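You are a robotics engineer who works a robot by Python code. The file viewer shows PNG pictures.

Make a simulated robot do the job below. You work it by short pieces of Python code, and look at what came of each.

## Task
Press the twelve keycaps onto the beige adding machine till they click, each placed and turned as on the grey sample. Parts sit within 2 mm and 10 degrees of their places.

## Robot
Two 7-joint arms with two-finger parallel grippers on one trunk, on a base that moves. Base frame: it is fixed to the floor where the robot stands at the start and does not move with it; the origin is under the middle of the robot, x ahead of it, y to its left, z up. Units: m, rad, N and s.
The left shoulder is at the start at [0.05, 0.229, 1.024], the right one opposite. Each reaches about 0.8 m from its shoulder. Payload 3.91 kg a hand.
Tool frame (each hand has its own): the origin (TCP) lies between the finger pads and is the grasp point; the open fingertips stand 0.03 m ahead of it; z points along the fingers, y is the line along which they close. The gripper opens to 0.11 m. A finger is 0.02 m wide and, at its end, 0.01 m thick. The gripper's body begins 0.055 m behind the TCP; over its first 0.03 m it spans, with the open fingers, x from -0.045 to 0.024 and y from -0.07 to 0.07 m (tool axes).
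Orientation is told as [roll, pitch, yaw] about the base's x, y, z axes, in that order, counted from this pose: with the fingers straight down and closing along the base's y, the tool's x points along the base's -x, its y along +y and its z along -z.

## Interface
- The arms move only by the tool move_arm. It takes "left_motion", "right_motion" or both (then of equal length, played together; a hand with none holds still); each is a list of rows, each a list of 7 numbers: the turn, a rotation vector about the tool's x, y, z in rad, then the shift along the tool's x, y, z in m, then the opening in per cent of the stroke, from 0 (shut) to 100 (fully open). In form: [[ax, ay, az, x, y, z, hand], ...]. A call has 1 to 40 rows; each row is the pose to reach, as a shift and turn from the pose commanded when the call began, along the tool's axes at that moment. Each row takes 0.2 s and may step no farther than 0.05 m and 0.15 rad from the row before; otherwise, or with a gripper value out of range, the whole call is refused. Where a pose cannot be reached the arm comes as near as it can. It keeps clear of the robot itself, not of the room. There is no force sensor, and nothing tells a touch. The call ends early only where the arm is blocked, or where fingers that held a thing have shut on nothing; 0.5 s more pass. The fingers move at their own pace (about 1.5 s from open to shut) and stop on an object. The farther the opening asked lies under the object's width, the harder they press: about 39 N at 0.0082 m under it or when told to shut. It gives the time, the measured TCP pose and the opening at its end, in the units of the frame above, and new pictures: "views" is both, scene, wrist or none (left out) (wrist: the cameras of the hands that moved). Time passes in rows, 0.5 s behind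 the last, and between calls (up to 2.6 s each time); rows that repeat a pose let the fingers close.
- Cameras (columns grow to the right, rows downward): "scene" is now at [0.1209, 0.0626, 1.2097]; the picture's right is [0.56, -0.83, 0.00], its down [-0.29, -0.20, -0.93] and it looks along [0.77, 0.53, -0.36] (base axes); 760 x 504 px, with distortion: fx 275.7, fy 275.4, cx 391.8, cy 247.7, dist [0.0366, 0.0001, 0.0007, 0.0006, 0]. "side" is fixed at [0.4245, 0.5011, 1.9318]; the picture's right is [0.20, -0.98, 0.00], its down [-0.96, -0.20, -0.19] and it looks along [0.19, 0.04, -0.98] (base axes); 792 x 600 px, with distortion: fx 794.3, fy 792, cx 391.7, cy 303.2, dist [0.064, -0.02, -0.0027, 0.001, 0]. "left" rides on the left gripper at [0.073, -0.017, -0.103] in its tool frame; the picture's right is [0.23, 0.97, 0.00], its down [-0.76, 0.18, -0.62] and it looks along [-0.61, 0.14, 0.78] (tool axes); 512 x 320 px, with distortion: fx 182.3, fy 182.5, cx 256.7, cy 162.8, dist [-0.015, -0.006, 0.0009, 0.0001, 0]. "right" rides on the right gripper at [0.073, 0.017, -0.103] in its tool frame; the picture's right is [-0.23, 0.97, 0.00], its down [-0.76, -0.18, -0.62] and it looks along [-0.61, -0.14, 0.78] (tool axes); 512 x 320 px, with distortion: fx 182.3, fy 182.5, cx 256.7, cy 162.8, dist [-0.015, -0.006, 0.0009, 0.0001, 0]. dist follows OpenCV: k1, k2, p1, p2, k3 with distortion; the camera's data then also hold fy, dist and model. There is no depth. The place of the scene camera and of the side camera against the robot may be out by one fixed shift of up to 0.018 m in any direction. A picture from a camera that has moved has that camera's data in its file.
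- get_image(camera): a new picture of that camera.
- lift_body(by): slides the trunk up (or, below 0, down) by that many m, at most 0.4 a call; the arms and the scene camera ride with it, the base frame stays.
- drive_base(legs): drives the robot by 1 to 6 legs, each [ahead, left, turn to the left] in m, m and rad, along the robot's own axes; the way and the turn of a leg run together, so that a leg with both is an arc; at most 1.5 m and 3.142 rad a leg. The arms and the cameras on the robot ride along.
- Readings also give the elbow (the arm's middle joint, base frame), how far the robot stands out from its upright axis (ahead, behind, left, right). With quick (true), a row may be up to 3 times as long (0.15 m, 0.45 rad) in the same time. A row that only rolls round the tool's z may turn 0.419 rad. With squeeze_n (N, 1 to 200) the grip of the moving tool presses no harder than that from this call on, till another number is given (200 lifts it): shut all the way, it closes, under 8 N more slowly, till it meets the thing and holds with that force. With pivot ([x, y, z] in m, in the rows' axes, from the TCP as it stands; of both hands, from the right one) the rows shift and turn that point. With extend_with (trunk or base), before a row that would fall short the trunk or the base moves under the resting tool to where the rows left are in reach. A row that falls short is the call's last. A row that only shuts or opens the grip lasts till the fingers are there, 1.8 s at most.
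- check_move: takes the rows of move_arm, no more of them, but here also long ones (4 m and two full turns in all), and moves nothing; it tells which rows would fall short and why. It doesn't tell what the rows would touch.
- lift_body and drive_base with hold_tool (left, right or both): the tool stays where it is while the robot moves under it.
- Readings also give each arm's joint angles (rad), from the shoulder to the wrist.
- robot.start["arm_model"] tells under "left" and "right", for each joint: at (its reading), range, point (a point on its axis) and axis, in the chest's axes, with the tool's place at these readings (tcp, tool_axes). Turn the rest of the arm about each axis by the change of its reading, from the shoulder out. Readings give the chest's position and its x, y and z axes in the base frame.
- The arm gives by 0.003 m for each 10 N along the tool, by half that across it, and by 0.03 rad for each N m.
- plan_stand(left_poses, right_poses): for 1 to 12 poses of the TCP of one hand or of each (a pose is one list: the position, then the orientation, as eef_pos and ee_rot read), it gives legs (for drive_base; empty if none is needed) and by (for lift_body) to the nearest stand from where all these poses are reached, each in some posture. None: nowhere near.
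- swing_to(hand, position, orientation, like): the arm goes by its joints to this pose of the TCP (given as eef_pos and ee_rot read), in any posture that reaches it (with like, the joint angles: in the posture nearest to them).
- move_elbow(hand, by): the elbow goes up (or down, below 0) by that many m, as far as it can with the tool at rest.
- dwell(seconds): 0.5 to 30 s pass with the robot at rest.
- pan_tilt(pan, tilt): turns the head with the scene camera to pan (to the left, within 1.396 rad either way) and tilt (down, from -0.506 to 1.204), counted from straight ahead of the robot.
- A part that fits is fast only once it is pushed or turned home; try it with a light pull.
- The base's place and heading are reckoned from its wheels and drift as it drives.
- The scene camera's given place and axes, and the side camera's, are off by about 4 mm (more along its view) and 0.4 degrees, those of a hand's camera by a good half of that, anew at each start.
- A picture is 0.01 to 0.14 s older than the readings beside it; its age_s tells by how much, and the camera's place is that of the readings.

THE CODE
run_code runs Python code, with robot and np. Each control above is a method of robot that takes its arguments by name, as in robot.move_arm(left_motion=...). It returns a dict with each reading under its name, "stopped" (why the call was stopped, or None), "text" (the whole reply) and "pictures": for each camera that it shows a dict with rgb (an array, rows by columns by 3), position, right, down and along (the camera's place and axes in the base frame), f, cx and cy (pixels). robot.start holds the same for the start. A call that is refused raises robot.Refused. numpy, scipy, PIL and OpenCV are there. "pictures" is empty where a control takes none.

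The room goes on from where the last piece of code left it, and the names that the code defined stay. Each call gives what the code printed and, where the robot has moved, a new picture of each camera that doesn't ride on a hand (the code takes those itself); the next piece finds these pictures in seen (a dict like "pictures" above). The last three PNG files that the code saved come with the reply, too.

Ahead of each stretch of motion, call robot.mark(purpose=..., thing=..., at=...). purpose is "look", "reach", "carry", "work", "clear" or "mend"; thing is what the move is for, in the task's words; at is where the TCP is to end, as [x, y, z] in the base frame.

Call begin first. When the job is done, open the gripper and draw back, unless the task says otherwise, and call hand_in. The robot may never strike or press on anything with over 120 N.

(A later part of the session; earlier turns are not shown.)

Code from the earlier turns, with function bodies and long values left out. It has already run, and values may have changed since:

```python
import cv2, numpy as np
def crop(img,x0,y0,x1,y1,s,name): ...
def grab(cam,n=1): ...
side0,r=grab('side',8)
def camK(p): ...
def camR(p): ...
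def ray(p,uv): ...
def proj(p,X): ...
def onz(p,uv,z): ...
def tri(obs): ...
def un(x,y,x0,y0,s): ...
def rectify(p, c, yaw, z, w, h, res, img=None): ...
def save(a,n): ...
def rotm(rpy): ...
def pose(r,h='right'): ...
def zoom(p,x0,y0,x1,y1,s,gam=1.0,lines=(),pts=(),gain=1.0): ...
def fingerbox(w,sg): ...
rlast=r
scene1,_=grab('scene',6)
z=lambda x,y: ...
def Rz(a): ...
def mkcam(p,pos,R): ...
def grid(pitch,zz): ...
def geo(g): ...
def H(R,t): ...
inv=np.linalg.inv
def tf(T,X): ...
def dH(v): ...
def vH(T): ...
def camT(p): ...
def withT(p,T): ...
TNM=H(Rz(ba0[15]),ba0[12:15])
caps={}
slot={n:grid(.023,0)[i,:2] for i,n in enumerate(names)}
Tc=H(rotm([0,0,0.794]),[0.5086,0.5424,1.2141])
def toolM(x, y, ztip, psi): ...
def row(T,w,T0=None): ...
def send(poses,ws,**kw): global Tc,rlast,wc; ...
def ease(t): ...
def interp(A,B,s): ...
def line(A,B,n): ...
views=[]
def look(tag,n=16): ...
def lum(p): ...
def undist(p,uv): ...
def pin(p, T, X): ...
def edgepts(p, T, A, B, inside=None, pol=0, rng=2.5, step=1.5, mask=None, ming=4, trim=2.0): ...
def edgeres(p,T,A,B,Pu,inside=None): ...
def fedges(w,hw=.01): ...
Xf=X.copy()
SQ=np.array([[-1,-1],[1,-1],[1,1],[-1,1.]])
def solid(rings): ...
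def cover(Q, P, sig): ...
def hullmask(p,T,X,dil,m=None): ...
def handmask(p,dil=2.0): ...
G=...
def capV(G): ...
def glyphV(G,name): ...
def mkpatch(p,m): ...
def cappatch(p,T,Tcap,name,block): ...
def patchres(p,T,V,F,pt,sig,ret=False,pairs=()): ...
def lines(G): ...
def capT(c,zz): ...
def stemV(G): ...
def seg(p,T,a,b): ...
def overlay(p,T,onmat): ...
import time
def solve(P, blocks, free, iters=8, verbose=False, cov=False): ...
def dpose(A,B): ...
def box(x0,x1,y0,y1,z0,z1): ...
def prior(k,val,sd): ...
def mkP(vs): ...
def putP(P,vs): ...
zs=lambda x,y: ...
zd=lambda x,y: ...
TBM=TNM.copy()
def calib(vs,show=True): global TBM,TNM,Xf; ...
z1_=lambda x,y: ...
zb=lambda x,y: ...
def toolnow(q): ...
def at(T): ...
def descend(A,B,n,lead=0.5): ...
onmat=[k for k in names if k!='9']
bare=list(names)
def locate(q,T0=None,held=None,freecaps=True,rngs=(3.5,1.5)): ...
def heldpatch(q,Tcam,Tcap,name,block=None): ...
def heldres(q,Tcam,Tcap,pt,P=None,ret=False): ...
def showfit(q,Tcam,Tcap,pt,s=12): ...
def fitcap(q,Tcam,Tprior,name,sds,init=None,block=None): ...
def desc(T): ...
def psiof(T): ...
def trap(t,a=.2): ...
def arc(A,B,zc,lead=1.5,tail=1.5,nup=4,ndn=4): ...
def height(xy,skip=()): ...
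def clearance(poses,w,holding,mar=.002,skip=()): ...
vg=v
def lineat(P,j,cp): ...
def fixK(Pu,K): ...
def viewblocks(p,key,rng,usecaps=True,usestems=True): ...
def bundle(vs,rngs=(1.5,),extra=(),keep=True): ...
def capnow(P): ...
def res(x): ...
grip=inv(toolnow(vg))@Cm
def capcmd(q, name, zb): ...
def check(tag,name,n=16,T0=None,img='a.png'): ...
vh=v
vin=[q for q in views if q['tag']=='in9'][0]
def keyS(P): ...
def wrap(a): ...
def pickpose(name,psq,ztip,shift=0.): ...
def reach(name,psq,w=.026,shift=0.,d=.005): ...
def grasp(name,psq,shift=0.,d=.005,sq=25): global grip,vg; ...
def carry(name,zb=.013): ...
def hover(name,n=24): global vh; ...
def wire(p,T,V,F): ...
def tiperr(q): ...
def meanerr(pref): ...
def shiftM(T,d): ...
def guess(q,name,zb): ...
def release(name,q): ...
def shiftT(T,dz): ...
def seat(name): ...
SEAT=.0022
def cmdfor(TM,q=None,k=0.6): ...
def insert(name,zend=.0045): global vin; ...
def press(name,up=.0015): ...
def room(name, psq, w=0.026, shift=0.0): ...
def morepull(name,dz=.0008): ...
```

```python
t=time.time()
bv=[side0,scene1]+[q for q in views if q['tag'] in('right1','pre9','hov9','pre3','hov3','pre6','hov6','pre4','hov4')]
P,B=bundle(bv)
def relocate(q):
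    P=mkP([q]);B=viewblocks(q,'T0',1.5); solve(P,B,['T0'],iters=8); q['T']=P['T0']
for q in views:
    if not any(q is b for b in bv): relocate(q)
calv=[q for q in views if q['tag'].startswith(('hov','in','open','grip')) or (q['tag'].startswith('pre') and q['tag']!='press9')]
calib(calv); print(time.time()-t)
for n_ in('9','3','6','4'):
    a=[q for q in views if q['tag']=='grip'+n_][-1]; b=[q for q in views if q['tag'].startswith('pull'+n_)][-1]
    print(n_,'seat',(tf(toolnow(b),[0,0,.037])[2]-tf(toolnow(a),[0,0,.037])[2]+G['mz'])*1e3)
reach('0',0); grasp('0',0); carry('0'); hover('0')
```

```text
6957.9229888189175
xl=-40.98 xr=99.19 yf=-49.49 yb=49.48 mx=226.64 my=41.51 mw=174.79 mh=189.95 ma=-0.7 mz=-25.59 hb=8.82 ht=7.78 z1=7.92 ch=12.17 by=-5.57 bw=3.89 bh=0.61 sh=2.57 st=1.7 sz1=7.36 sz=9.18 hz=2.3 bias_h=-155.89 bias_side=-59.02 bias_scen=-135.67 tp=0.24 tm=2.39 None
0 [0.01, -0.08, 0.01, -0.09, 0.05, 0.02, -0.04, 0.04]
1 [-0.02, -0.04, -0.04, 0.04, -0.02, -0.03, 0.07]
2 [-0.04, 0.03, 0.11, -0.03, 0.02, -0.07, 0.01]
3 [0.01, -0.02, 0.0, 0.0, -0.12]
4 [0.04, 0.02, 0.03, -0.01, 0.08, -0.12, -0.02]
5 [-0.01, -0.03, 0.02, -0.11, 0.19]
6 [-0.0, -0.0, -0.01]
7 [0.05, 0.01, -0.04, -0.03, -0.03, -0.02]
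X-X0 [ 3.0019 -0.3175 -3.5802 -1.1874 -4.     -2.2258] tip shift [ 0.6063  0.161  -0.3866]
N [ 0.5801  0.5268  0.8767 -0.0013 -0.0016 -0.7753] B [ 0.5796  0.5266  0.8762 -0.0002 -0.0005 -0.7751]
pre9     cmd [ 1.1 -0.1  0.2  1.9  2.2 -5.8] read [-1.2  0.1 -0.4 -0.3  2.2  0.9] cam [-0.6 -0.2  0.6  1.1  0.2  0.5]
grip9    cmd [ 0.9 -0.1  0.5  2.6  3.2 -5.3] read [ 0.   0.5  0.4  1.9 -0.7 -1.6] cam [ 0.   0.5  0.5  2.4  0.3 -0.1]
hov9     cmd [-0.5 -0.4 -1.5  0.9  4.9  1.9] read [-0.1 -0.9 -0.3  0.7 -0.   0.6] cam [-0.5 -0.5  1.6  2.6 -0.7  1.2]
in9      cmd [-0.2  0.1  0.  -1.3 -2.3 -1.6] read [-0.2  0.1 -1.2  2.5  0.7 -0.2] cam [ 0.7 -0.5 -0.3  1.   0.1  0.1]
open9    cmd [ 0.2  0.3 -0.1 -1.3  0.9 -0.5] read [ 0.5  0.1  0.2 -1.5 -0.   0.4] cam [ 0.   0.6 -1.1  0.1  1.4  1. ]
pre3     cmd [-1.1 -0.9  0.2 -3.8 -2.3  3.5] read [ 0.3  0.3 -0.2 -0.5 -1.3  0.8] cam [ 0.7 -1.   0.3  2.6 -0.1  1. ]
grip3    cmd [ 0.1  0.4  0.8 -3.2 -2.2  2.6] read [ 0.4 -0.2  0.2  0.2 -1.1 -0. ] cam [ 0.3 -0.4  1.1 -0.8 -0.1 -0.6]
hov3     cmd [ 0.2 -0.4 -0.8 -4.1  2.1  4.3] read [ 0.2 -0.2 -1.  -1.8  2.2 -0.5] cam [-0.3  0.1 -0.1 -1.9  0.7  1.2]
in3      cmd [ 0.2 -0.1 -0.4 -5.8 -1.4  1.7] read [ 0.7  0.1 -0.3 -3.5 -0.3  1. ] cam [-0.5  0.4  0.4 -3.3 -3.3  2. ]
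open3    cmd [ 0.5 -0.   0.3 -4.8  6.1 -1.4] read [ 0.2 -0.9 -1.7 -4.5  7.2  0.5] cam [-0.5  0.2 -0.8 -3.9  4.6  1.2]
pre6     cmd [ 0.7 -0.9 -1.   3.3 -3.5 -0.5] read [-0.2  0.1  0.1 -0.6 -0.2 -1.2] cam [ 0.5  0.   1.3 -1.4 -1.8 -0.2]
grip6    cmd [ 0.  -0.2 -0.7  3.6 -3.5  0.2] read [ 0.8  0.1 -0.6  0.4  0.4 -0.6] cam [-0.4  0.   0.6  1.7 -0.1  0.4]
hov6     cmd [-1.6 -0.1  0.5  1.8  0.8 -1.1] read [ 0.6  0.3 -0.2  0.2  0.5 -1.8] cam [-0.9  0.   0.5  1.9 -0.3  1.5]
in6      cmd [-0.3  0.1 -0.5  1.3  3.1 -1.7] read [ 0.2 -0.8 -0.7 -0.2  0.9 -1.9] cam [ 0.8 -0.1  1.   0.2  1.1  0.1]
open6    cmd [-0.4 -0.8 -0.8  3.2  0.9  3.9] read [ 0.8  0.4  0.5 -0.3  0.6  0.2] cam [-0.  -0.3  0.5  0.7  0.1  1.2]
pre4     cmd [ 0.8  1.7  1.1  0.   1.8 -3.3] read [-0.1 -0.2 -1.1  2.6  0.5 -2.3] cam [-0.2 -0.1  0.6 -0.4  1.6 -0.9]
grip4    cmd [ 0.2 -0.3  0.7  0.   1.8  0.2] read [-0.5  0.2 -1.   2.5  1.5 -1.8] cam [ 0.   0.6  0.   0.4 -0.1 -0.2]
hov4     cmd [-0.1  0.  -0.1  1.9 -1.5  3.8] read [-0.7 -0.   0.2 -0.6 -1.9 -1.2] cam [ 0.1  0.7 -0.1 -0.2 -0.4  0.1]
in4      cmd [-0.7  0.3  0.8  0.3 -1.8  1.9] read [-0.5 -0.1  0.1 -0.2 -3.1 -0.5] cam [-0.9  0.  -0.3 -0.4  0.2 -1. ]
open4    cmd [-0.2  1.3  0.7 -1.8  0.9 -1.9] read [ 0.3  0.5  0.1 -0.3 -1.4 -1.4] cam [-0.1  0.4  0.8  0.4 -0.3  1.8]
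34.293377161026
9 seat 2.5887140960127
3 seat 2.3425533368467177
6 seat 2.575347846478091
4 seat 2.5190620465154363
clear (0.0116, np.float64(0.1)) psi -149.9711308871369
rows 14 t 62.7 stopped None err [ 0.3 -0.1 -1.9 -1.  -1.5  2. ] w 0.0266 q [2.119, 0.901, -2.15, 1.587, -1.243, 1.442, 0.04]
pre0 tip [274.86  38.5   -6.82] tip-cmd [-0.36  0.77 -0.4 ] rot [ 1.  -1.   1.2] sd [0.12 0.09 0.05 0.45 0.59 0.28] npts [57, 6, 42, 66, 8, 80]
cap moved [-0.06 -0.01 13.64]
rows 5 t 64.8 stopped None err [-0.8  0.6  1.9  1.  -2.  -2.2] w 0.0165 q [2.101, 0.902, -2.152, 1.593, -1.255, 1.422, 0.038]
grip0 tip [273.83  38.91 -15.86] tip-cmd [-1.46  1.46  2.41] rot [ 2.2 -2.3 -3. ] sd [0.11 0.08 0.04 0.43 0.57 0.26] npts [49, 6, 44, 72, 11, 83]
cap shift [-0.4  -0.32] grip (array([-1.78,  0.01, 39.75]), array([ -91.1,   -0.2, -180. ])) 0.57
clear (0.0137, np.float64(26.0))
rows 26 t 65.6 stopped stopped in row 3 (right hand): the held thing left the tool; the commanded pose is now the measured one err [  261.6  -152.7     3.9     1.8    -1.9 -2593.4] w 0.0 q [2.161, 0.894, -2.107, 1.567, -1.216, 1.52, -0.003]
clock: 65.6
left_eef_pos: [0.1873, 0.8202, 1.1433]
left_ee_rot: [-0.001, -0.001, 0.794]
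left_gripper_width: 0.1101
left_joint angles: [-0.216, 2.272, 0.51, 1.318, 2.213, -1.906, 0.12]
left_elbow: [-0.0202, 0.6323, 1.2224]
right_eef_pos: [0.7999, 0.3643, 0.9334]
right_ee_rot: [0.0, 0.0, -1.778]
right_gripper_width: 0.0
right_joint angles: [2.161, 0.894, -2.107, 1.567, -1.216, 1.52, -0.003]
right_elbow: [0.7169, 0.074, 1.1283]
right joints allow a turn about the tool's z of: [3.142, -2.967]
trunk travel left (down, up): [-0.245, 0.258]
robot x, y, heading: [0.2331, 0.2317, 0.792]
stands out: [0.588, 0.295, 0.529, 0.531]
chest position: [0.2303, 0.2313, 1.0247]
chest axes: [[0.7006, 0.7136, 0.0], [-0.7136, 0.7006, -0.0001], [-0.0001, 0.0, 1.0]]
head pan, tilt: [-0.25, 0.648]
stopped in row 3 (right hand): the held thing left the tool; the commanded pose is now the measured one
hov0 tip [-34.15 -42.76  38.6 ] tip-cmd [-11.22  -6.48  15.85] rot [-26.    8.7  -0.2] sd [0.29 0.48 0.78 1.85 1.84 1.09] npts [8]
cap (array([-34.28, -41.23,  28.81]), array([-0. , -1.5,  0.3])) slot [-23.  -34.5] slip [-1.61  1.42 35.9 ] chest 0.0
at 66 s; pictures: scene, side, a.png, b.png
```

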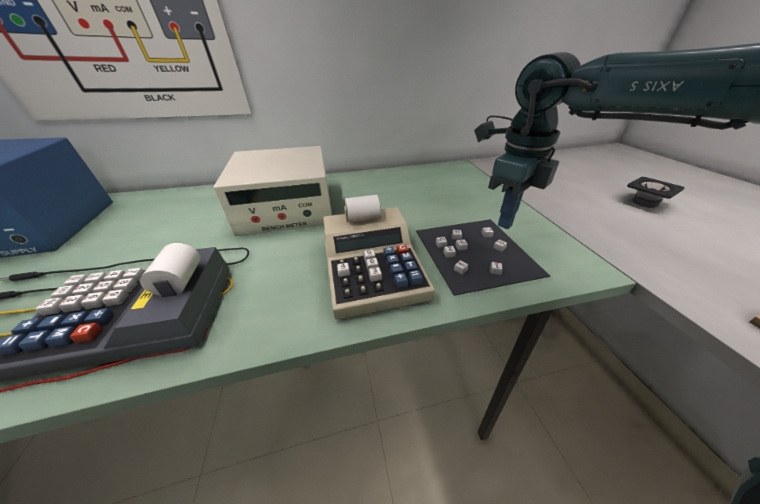

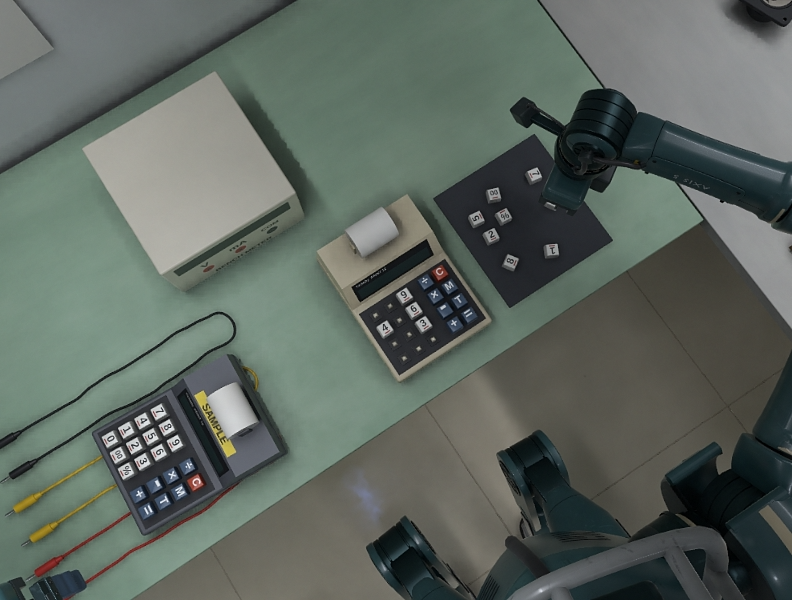

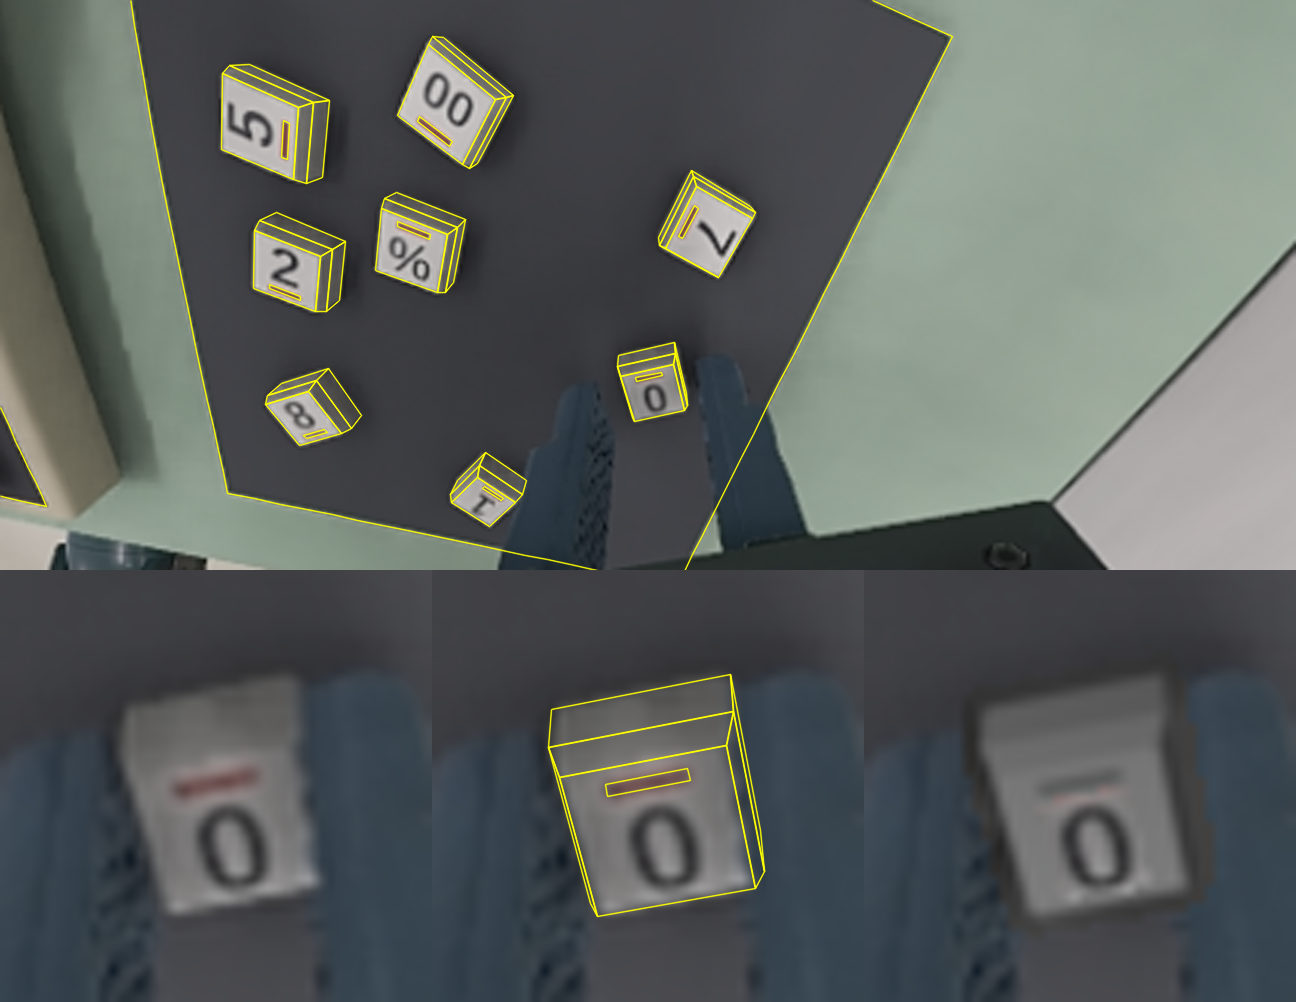

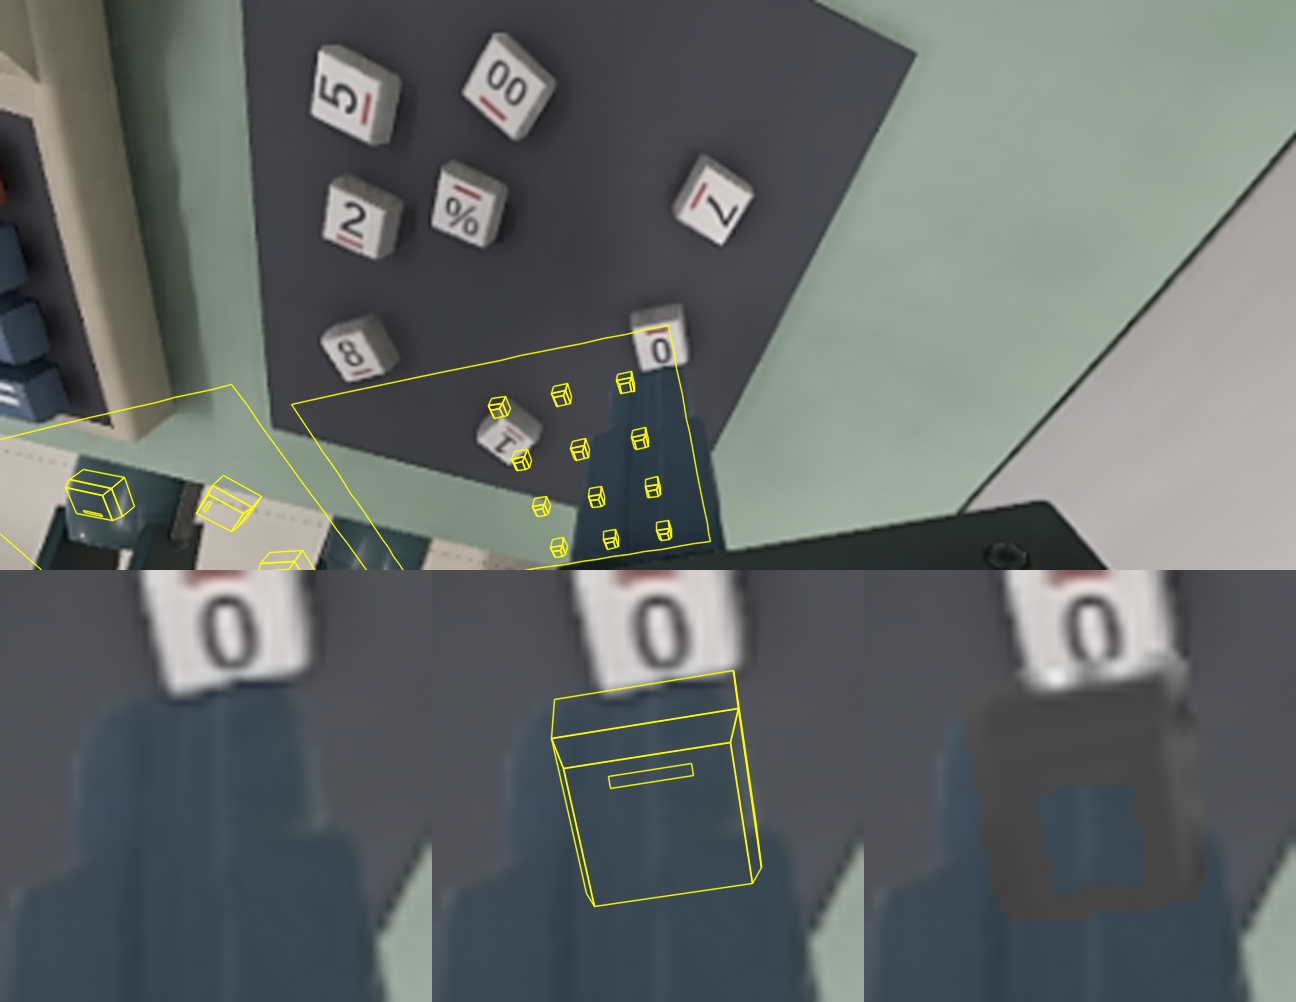

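```python
views.pop(); onmat.append('0')
pp_,R_=pose(rlast); Tread=TNM@inv(TBM)@H(R_,pp_); Tc=Tread.copy()
q=look('lost0',24); Tt=locate(q,rngs=(5,3,1.5))
Cm,sd,pt,cc=fitcap(q,q['T'],capT(caps['0'],G['mz']),'0',[.005,.005,.00005,.003,.003,.2])
print(desc(Cm),caps['0'],cc)
caps0_old=caps['0'].copy(); caps['0']=np.r_[Cm[:2,3],np.arctan2(Cm[1,0],Cm[0,0])]
Tc=TNM@Tt; wc=0.; SEAT=.0025
print('vision - reading',dpose(Tc,Tread)*1e3)
nreset=len(views); Treset=Tc.copy()
save(np.vstack([zoom(q,40,0,472,190,3,.8,overlay(q,q['T'],onmat)),showfit(q,q['T'],Cm,pt,9)]),'a.png')
```

```text
lost0 tip [272.1   37.47  26.5 ] tip-cmd [ 1.16 -0.79 -0.54] rot [ 1.9 -0.7 -0.3] sd [0.17 0.12 0.07 0.56 0.72 0.24] npts [22, 51, 6, 48, 68, 14, 68]
(array([274.71,  37.51, -25.58]), array([-149.6,   -0. ,   -0.1])) [ 0.2752  0.0377 -2.6039] 0.6791907364755898
vision - reading [ 0.2272 -1.4026 -0.5403  0.8814 -1.8274 -0.3456]
at 66 s; pictures: a.png
```

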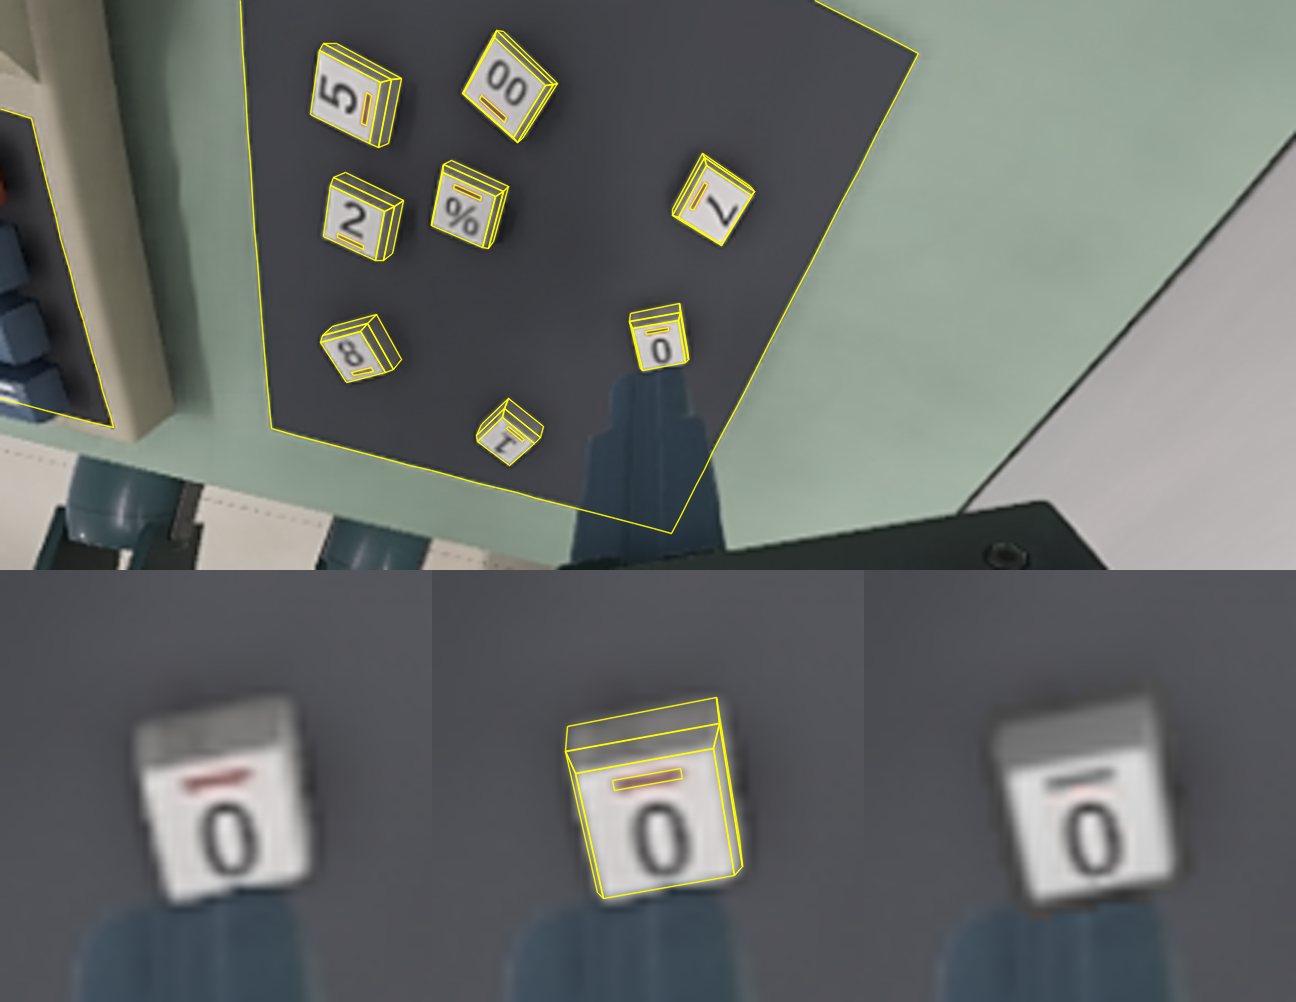

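```python
_send=send
def send(poses,ws,**kw):
    r=_send(poses,ws,**kw)
    if r['stopped']: raise RuntimeError(r['stopped'])
    return r
def close_on(name,psq,shift=0.,d=.0058,lo=.0051,hi=.0068,sq=25,purpose="reach"):
    global grip,vg
    top=G['mz']+G['ch']; q=look('low'+name); Tt=locate(q,rngs=(4,2.5,1.5),freecaps=False); calv.append(q)
    dn=top-tf(Tt,[0,0,.03])[2]; TM=pickpose(name,psq,top-d,shift); e=tf(TM,[0,0,.03])-tf(Tt,[0,0,.03]); print('depth %.2f'%(dn*1e3),'to go',np.round(e*1e3,2))
    assert np.linalg.norm(e)<.004
    ps=[Tc];ws=[0]
    if not lo<dn<hi: B=shiftM(Tc,e); ps=[B,B]; ws=[wc,0]
    robot.mark(purpose=purpose,thing="keycap "+name,at=at(ps[-1]))
    r=send(ps,ws,squeeze_n=sq)
    assert .014<r['right_gripper_width']<.0185
    onmat.remove(name); vg=look('grip'+name,24)
    Tt=locate(vg,T0=TM@Xf if len(ps)>1 else q['T'].copy(),held=inv(TM)@capT(caps[name],G['mz']),rngs=(3.5,2,1.5),freecaps=False)
    Cm,sd,pt,cc=fitcap(vg,vg['T'],capT(caps[name],G['mz']),name,[.003,.003,.00005,.003,.003,.05]); grip=inv(Tt)@Cm; vg['held']=grip
    dn=top-tf(Tt,[0,0,.03])[2]
    print('cap shift',np.round((Cm[:2,3]-caps[name][:2])*1e3,2),'grip',desc(grip),round(cc,2),'depth %.2f'%(dn*1e3))
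    save(np.vstack([zoom(q,40,0,472,190,3,.8,overlay(q,q['T'],q['onmat'])),showfit(vg,vg['T'],Cm,pt,9)]),'a.png')
    assert dn>.0044,'shallow'
B=TNM@pickpose('0',0,G['mz']+G['ch']-.0058)
robot.mark(purpose="mend",thing="keycap 0",at=at(B))
r=send(descend(Tc,B,7),[.026]*7)
close_on('0',0,purpose="mend")
```

```text
rows 7 t 67.3 stopped None err [-2.  -0.8 -0.4  3.6  0.5  4.7] w 0.0259 q [2.082, 0.915, -2.129, 1.606, -1.272, 1.426, 0.047]
low0 tip [273.82  37.09 -19.12] tip-cmd [-0.89 -0.42  0.1 ] rot [ 2.4 -0.3  1.5] sd [0.04 0.05 0.03 0.32 0.28 0.17] npts [44, 7, 43, 70, 6, 83]
depth 5.70 to go [ 0.89  0.42 -0.1 ]
rows 1 t 68.1 stopped None err [-2.  -0.9 -0.6  3.6  0.5  4.7] w 0.0172 q [2.082, 0.916, -2.129, 1.606, -1.272, 1.426, 0.047]
grip0 tip [273.84  36.93 -19.35] tip-cmd [-0.87 -0.58 -0.14] rot [ 2.2 -0.4  1.7] sd [0.05 0.05 0.03 0.31 0.28 0.17] npts [43, 7, 44, 76, 6, 83]
cap shift [-0.84 -0.67] grip (array([-0.1 , -0.02, 36.25]), array([-90.1,  -0.1, 180. ])) 0.58 depth 5.94
at 68 s; pictures: scene, side, a.png
```

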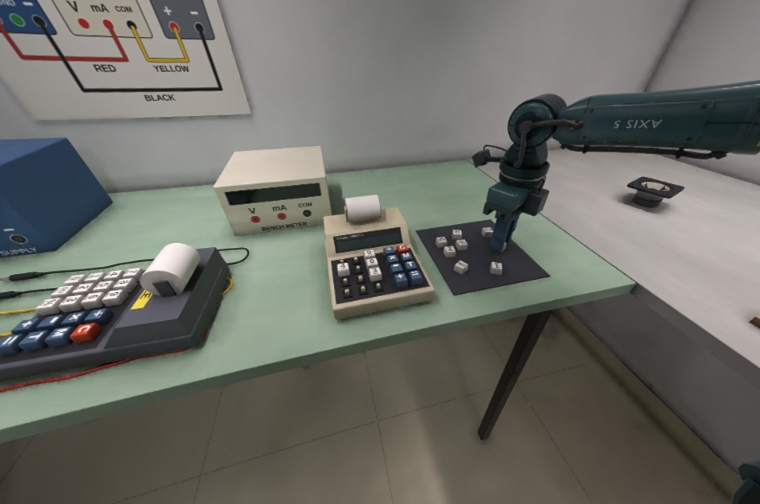

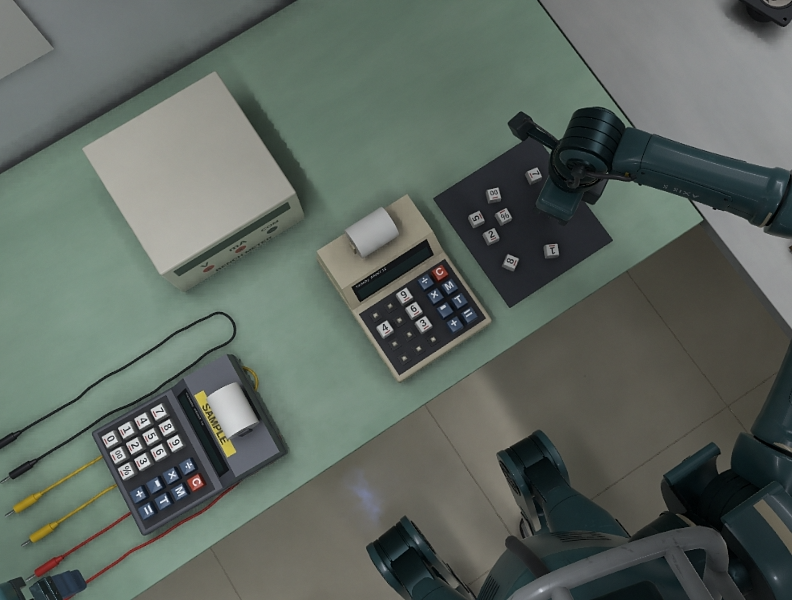

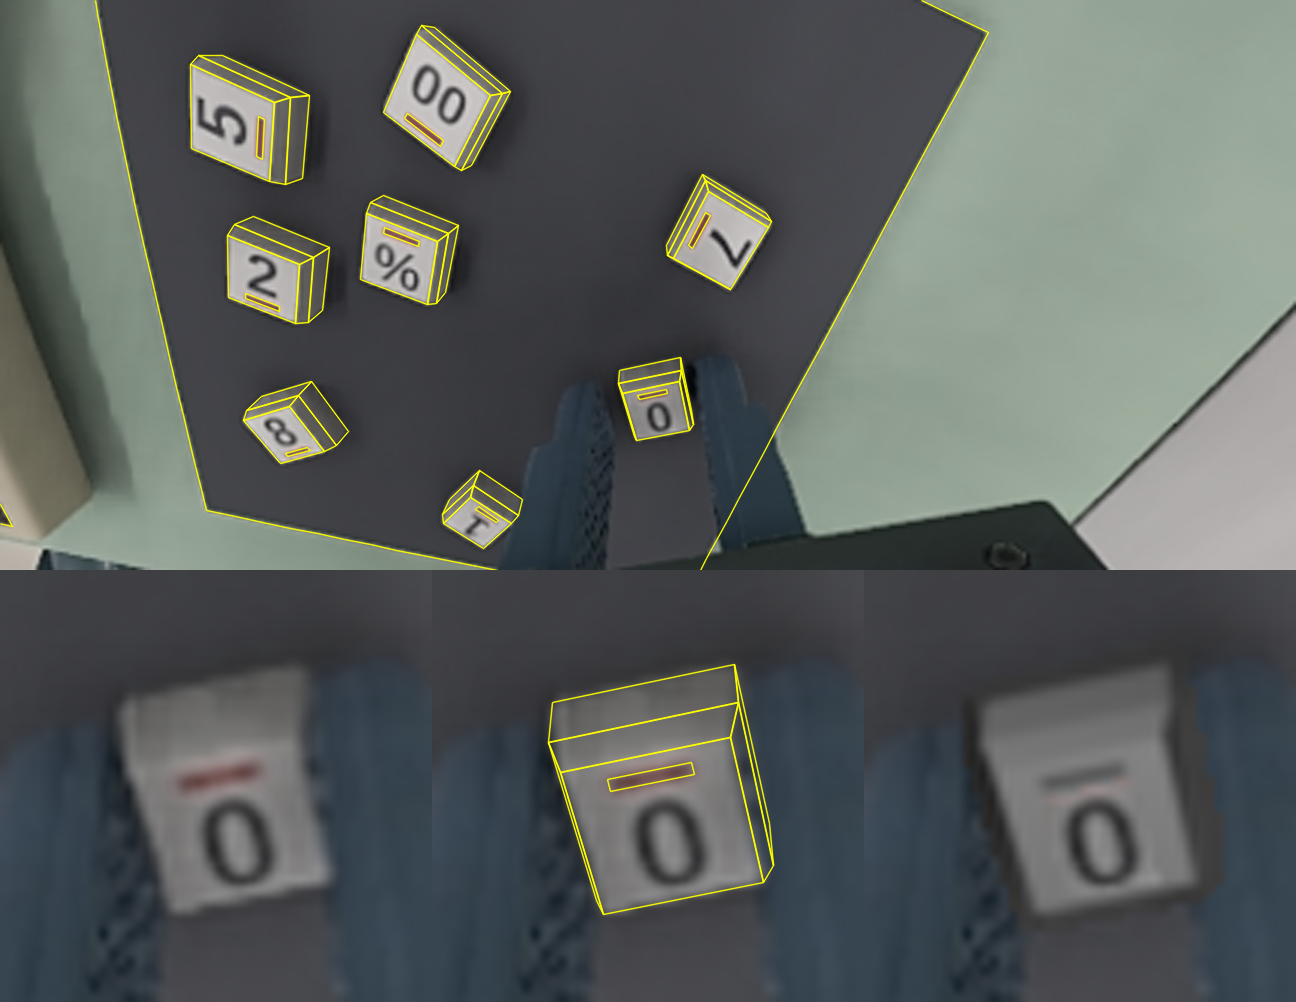

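```python
def meanerr(pref=None):
    W={'low':.5,'hov':1,'in':1,'ope':1};s=np.zeros(3);n=1.
    for q in views[nreset:]:
        for k,w in W.items():
            if q['tag'].startswith(k) and 'T' in q: s+=w*tiperr(q);n+=w
    return s/n
carry('0'); hover('0'); print(meanerr()*1e3)
```

```text
clear (0.0103, np.float64(26.0))
rows 26 t 73.6 stopped None err [-1.  -0.3 -1.1  4.5  3.8  2.3] w 0.0172 q [1.932, 0.319, -1.712, 1.695, -1.234, 1.503, -1.806]
hov0 tip [-24.12 -35.1   19.03] tip-cmd [-1.11 -0.5  -0.22] rot [0.8 5.3 1.2] sd [0.08 0.12 0.18 0.53 0.47 0.25] npts [70, 4, 53, 58, 39]
cap (array([-24.13, -35.  ,  12.78]), array([0.1, 0.1, 0.2])) slot [-23.  -34.5] slip [ 0.23 -0.01  9.89] chest 0.0
[-0.6212 -0.2841 -0.0697]
at 74 s; pictures: scene, side, b.png
```

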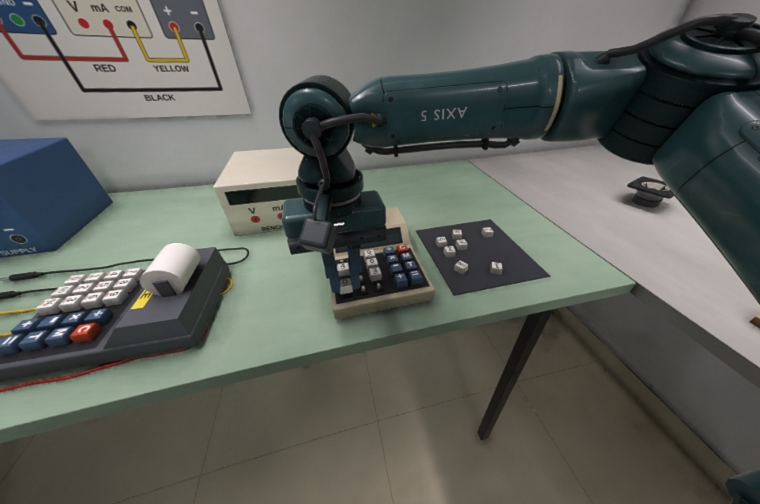

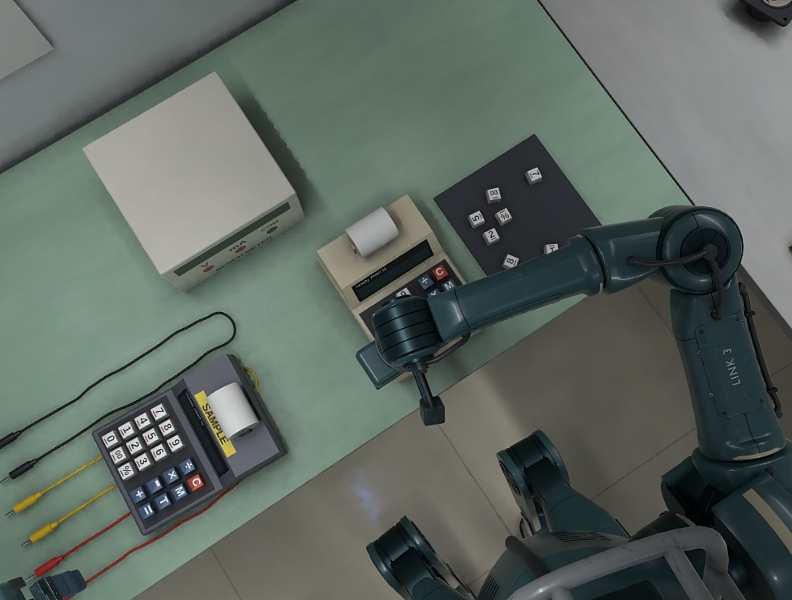

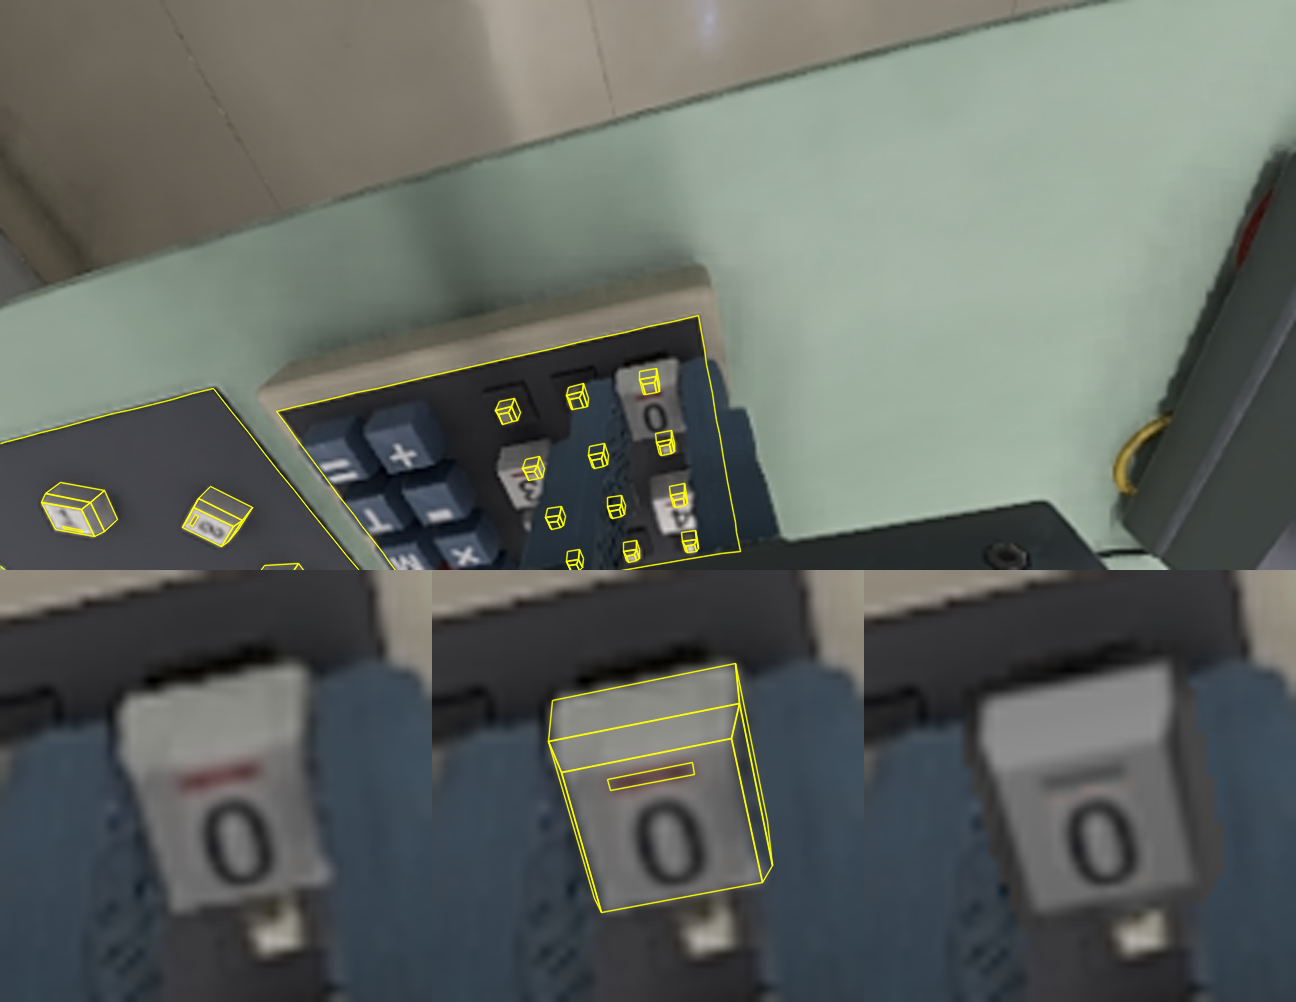

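```python
press.__defaults__=(.0016,)
def seat(name):
    assert insert(name),'not in'
    q,C=press(name)
    assert C[2,3]<SEAT+.0005,'not down'
    sb=release(name,q); bare.remove(name); return sb
seat('0'); print(meanerr()*1e3)
```

```text
rows 4 t 74.7 stopped None err [-1.1  0.1 -0.9  4.5  3.8  3.6] w 0.0172 q [1.916, 0.325, -1.721, 1.703, -1.25, 1.491, -1.803]
chest 0.0
in0 tip [-22.8  -34.71  10.48] tip-cmd [-0.55 -0.45 -0.38] rot [0.8 6.3 2.1] sd [0.08 0.12 0.2  0.53 0.5  0.26] npts [4, 73, 53, 54, 39]
  rigid grip -> (array([-22.81, -34.61,   4.23]), array([0.1, 0.1, 0.3]))  on-stem z 3.73  slip [ 0.16 -0.11 13.98]
rows 8 t 76.4 stopped None err [-1.  -0.3 -1.8  1.7 -0.5  4.5] w 0.0172 q [1.915, 0.319, -1.723, 1.702, -1.253, 1.494, -1.801]
chest -0.0002
pull0 tip [-23.38 -34.61   9.41] tip-cmd [-0.98 -0.35 -1.13] rot [2.6 0.4 3.9] sd [0.07 0.11 0.2  0.49 0.48 0.26] npts [73, 52, 53, 38]
  rigid grip -> (array([-23.35, -34.5 ,   3.16]), array([ 0.1,  0.2, -0.1]))  on-stem z 2.70  slip [ 0.16 -0.07 14.38]
Traceback (most recent call last):
  File "code41", line 8, in <module>
    seat('0'); print(meanerr()*1e3)
    ~~~~^^^^^
  File "code41", line 6, in seat
    assert C[2,3]<SEAT+.0005,'not down'
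           ^^^^^^^^^^^^^^^^^
AssertionError: not down
at 76 s; pictures: scene, side, a.png
```

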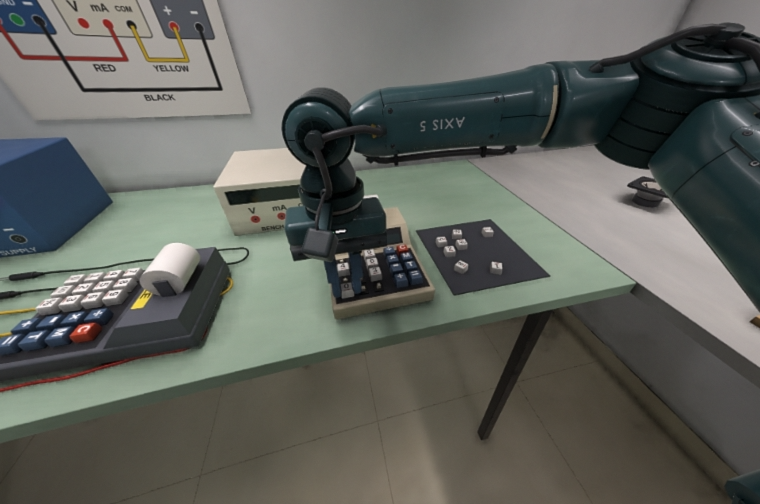

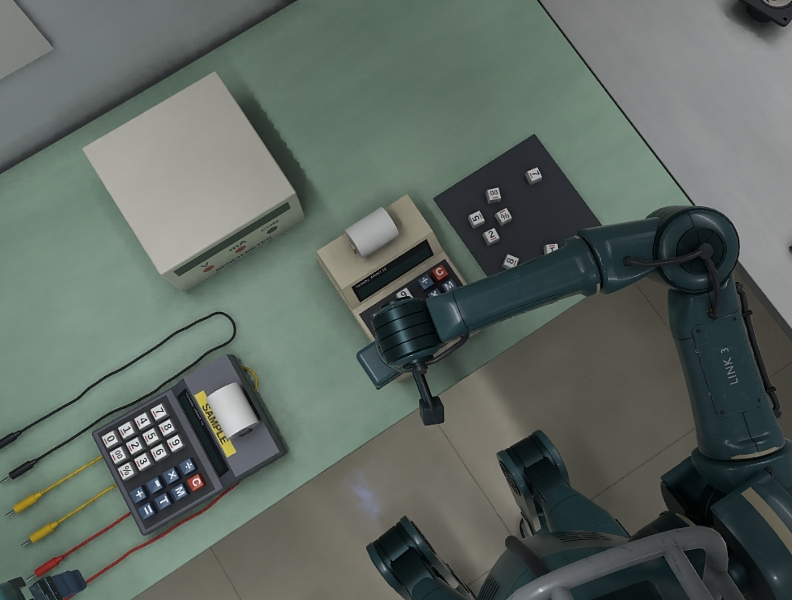

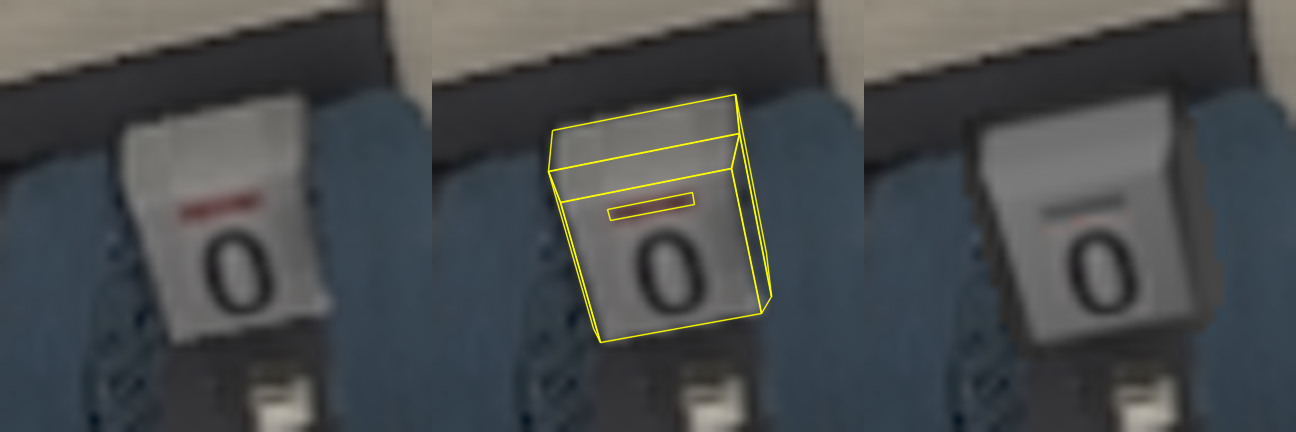

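```python
morepull('0',.0007); print(meanerr()*1e3)
```

```text
rows 1 t 76.8 stopped None err [-0.9 -0.4 -2.5  3.1  1.   4.5] w 0.0172 q [1.915, 0.323, -1.721, 1.705, -1.255, 1.492, -1.801]
chest -0.0004
pull0 tip [-22.89 -34.65  10.92] tip-cmd [-0.5  -0.39 -0.32] rot [2.8 1.5 3.3] sd [0.07 0.12 0.21 0.55 0.51 0.27] npts [72, 53, 54, 39]
  rigid grip -> (array([-22.88, -34.53,   4.67]), array([0.1, 0.2, 0. ]))  on-stem z 4.21  slip [ 0.19 -0.04 13.94]
rise 1.51
Traceback (most recent call last):
  File "code42", line 1, in <module>
    morepull('0',.0007); print(meanerr()*1e3)
    ~~~~~~~~^^^^^^^^^^^
  File "code36", line 7, in morepull
    assert abs(C[2,3]-z0)<.00015
           ^^^^^^^^^^^^^^^^^^^^^
AssertionError
at 77 s; pictures: scene, side, a.png
```

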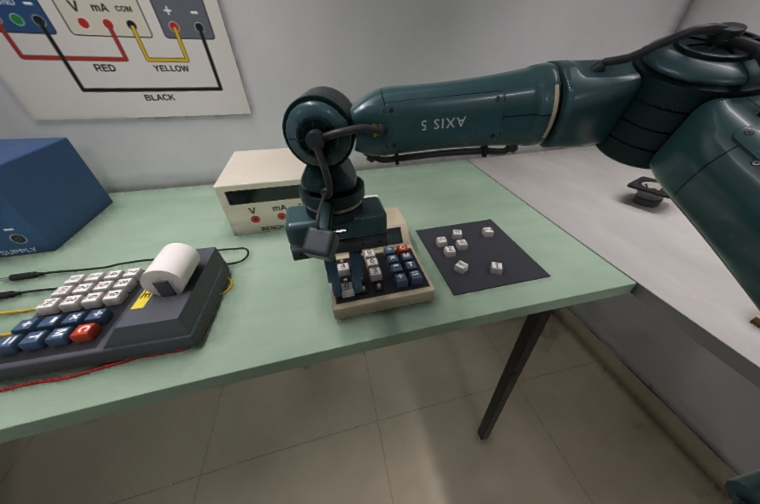

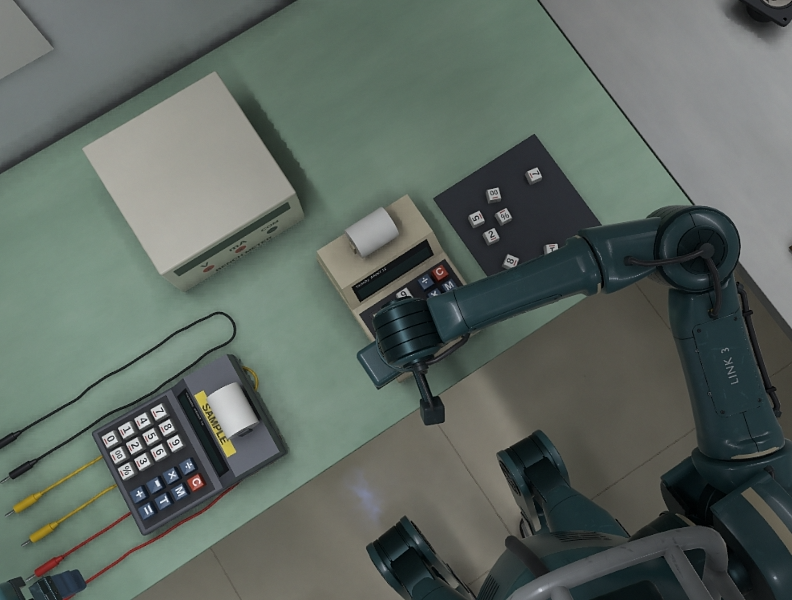

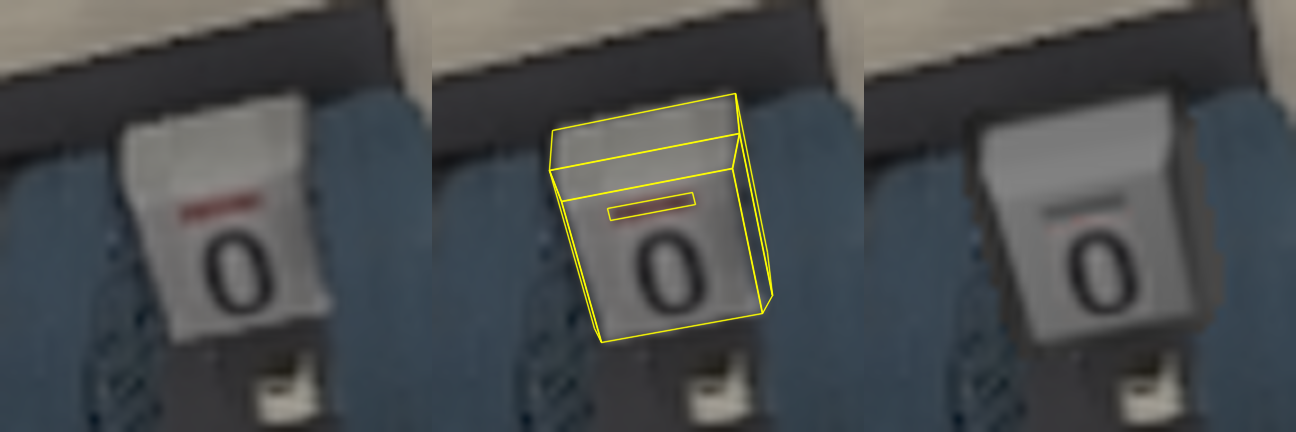

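```python
q,C=check('free0','0',T0=views[-1]['T'].copy())
for q in views:
    if q['tag'].startswith(('pull','open','press','free')):
        Tt=toolnow(q); print('%-8s'%q['tag'],np.round(tf(Tt,[0,0,.03])*1e3,2),'err',np.round(tiperr(q)*1e3,2),'chest',q['rd']['chest axes'][0][2],q['rd']['chest axes'][2][:2],q['rd']['chest position'],'std %.3f'%q['std'],q['rd']['clock'],q['rd']['right_eef_pos'])
print(robot.get_image(camera='right')['text'])
```

```text
free0 tip [-22.88 -34.64  10.92] tip-cmd [-0.49 -0.38 -0.32] rot [2.8 1.5 3.3] sd [0.07 0.12 0.21 0.55 0.51 0.27] npts [72, 53, 54, 39]
  rigid grip -> (array([-22.87, -34.52,   4.67]), array([0.1, 0.2, 0. ]))  on-stem z 4.21  slip [ 0.19 -0.04 13.96]
press9   [23.13 35.    9.28] err [-0.46 -0.28  3.23] chest 0.0005 [-0.0004, -0.0003] [0.2296, 0.232, 1.0243] std 5.068 15.1 [0.6205, 0.5353, 0.917]
pull9    [23.42 35.01 13.44] err [-0.18 -0.26  0.69] chest -0.0001 [0.0001, 0.0001] [0.23, 0.2323, 1.0243] std 3.380 16.0 [0.6204, 0.5363, 0.9215]
pull9c   [23.15 35.01  9.2 ] err [ 0.08  0.16 -1.5 ] chest 0.0001 [-0.0001, 0.0] [0.2298, 0.2322, 1.0242] std 4.514 19.2 [0.6218, 0.5359, 0.9161]
pull9d   [23.16 35.01  9.22] err [ 0.09  0.16 -2.28] chest -0.0004 [0.0003, 0.0003] [0.2302, 0.2325, 1.0242] std 5.740 19.7 [0.6217, 0.5359, 0.9161]
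open9    [23.21 35.08 11.36] err [ 0.14  0.23 -0.14] chest 0.0 [0.0, 0.0] [0.2299, 0.2322, 1.0243] std 3.562 20.7 [0.6203, 0.5357, 0.9174]
pull3    [ 24.72 -11.59   9.72] err [ 0.17 -0.3  -1.87] chest -0.0003 [0.0002, 0.0002] [0.2311, 0.2322, 1.0229] std 3.645 31.7 [0.589, 0.5009, 0.9158]
open3    [ 24.86 -11.48  11.93] err [ 0.3  -0.19  0.34] chest 0.0 [0.0, 0.0] [0.231, 0.232, 1.0232] std 4.101 32.5 [0.59, 0.5017, 0.9199]
pull6    [23.17 11.05  9.07] err [-0.33  0.45 -1.72] chest -0.0003 [0.0003, 0.0002] [0.2312, 0.2322, 1.0235] std 3.412 45.1 [0.6051, 0.5194, 0.9164]
open6    [23.09  9.89 10.02] err [-0.4  -0.71 -0.77] chest 0.0 [0.0, -0.0001] [0.231, 0.2319, 1.0235] std 3.161 45.8 [0.602, 0.5176, 0.9158]
pull4    [-23.1   11.81   9.51] err [-0.58  0.06 -0.83] chest 0.0 [-0.0001, 0.0] [0.2304, 0.2323, 1.0237] std 4.490 58.4 [0.572, 0.5503, 0.9165]
pull4    [-23.09  11.83   9.56] err [-0.57  0.08 -1.58] chest 0.0 [-0.0001, 0.0001] [0.2305, 0.2323, 1.0238] std 3.704 58.8 [0.572, 0.5503, 0.9165]
open4    [-22.71  13.04  11.84] err [-0.19  1.29  0.7 ] chest 0.0 [0.0, 0.0] [0.2305, 0.2322, 1.0239] std 4.377 59.4 [0.5719, 0.5516, 0.918]
pull0    [-23.38 -34.61   9.41] err [-0.98 -0.35 -1.13] chest -0.0002 [0.0001, 0.0001] [0.2305, 0.2313, 1.0244] std 2.649 76.4 [0.5391, 0.5178, 0.9155]
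pull0    [-22.89 -34.65  10.92] err [-0.5  -0.39 -0.32] chest -0.0004 [0.0001, 0.0005] [0.2305, 0.2316, 1.0245] std 3.888 76.8 [0.5392, 0.5177, 0.9155]
free0    [-22.88 -34.64  10.92] err [-0.49 -0.38 -0.32] chest -0.0004 [0.0001, 0.0005] [0.2305, 0.2316, 1.0245] std 4.792 76.8 [0.5392, 0.5177, 0.9155]
taken
at 77 s; pictures: a.png
```

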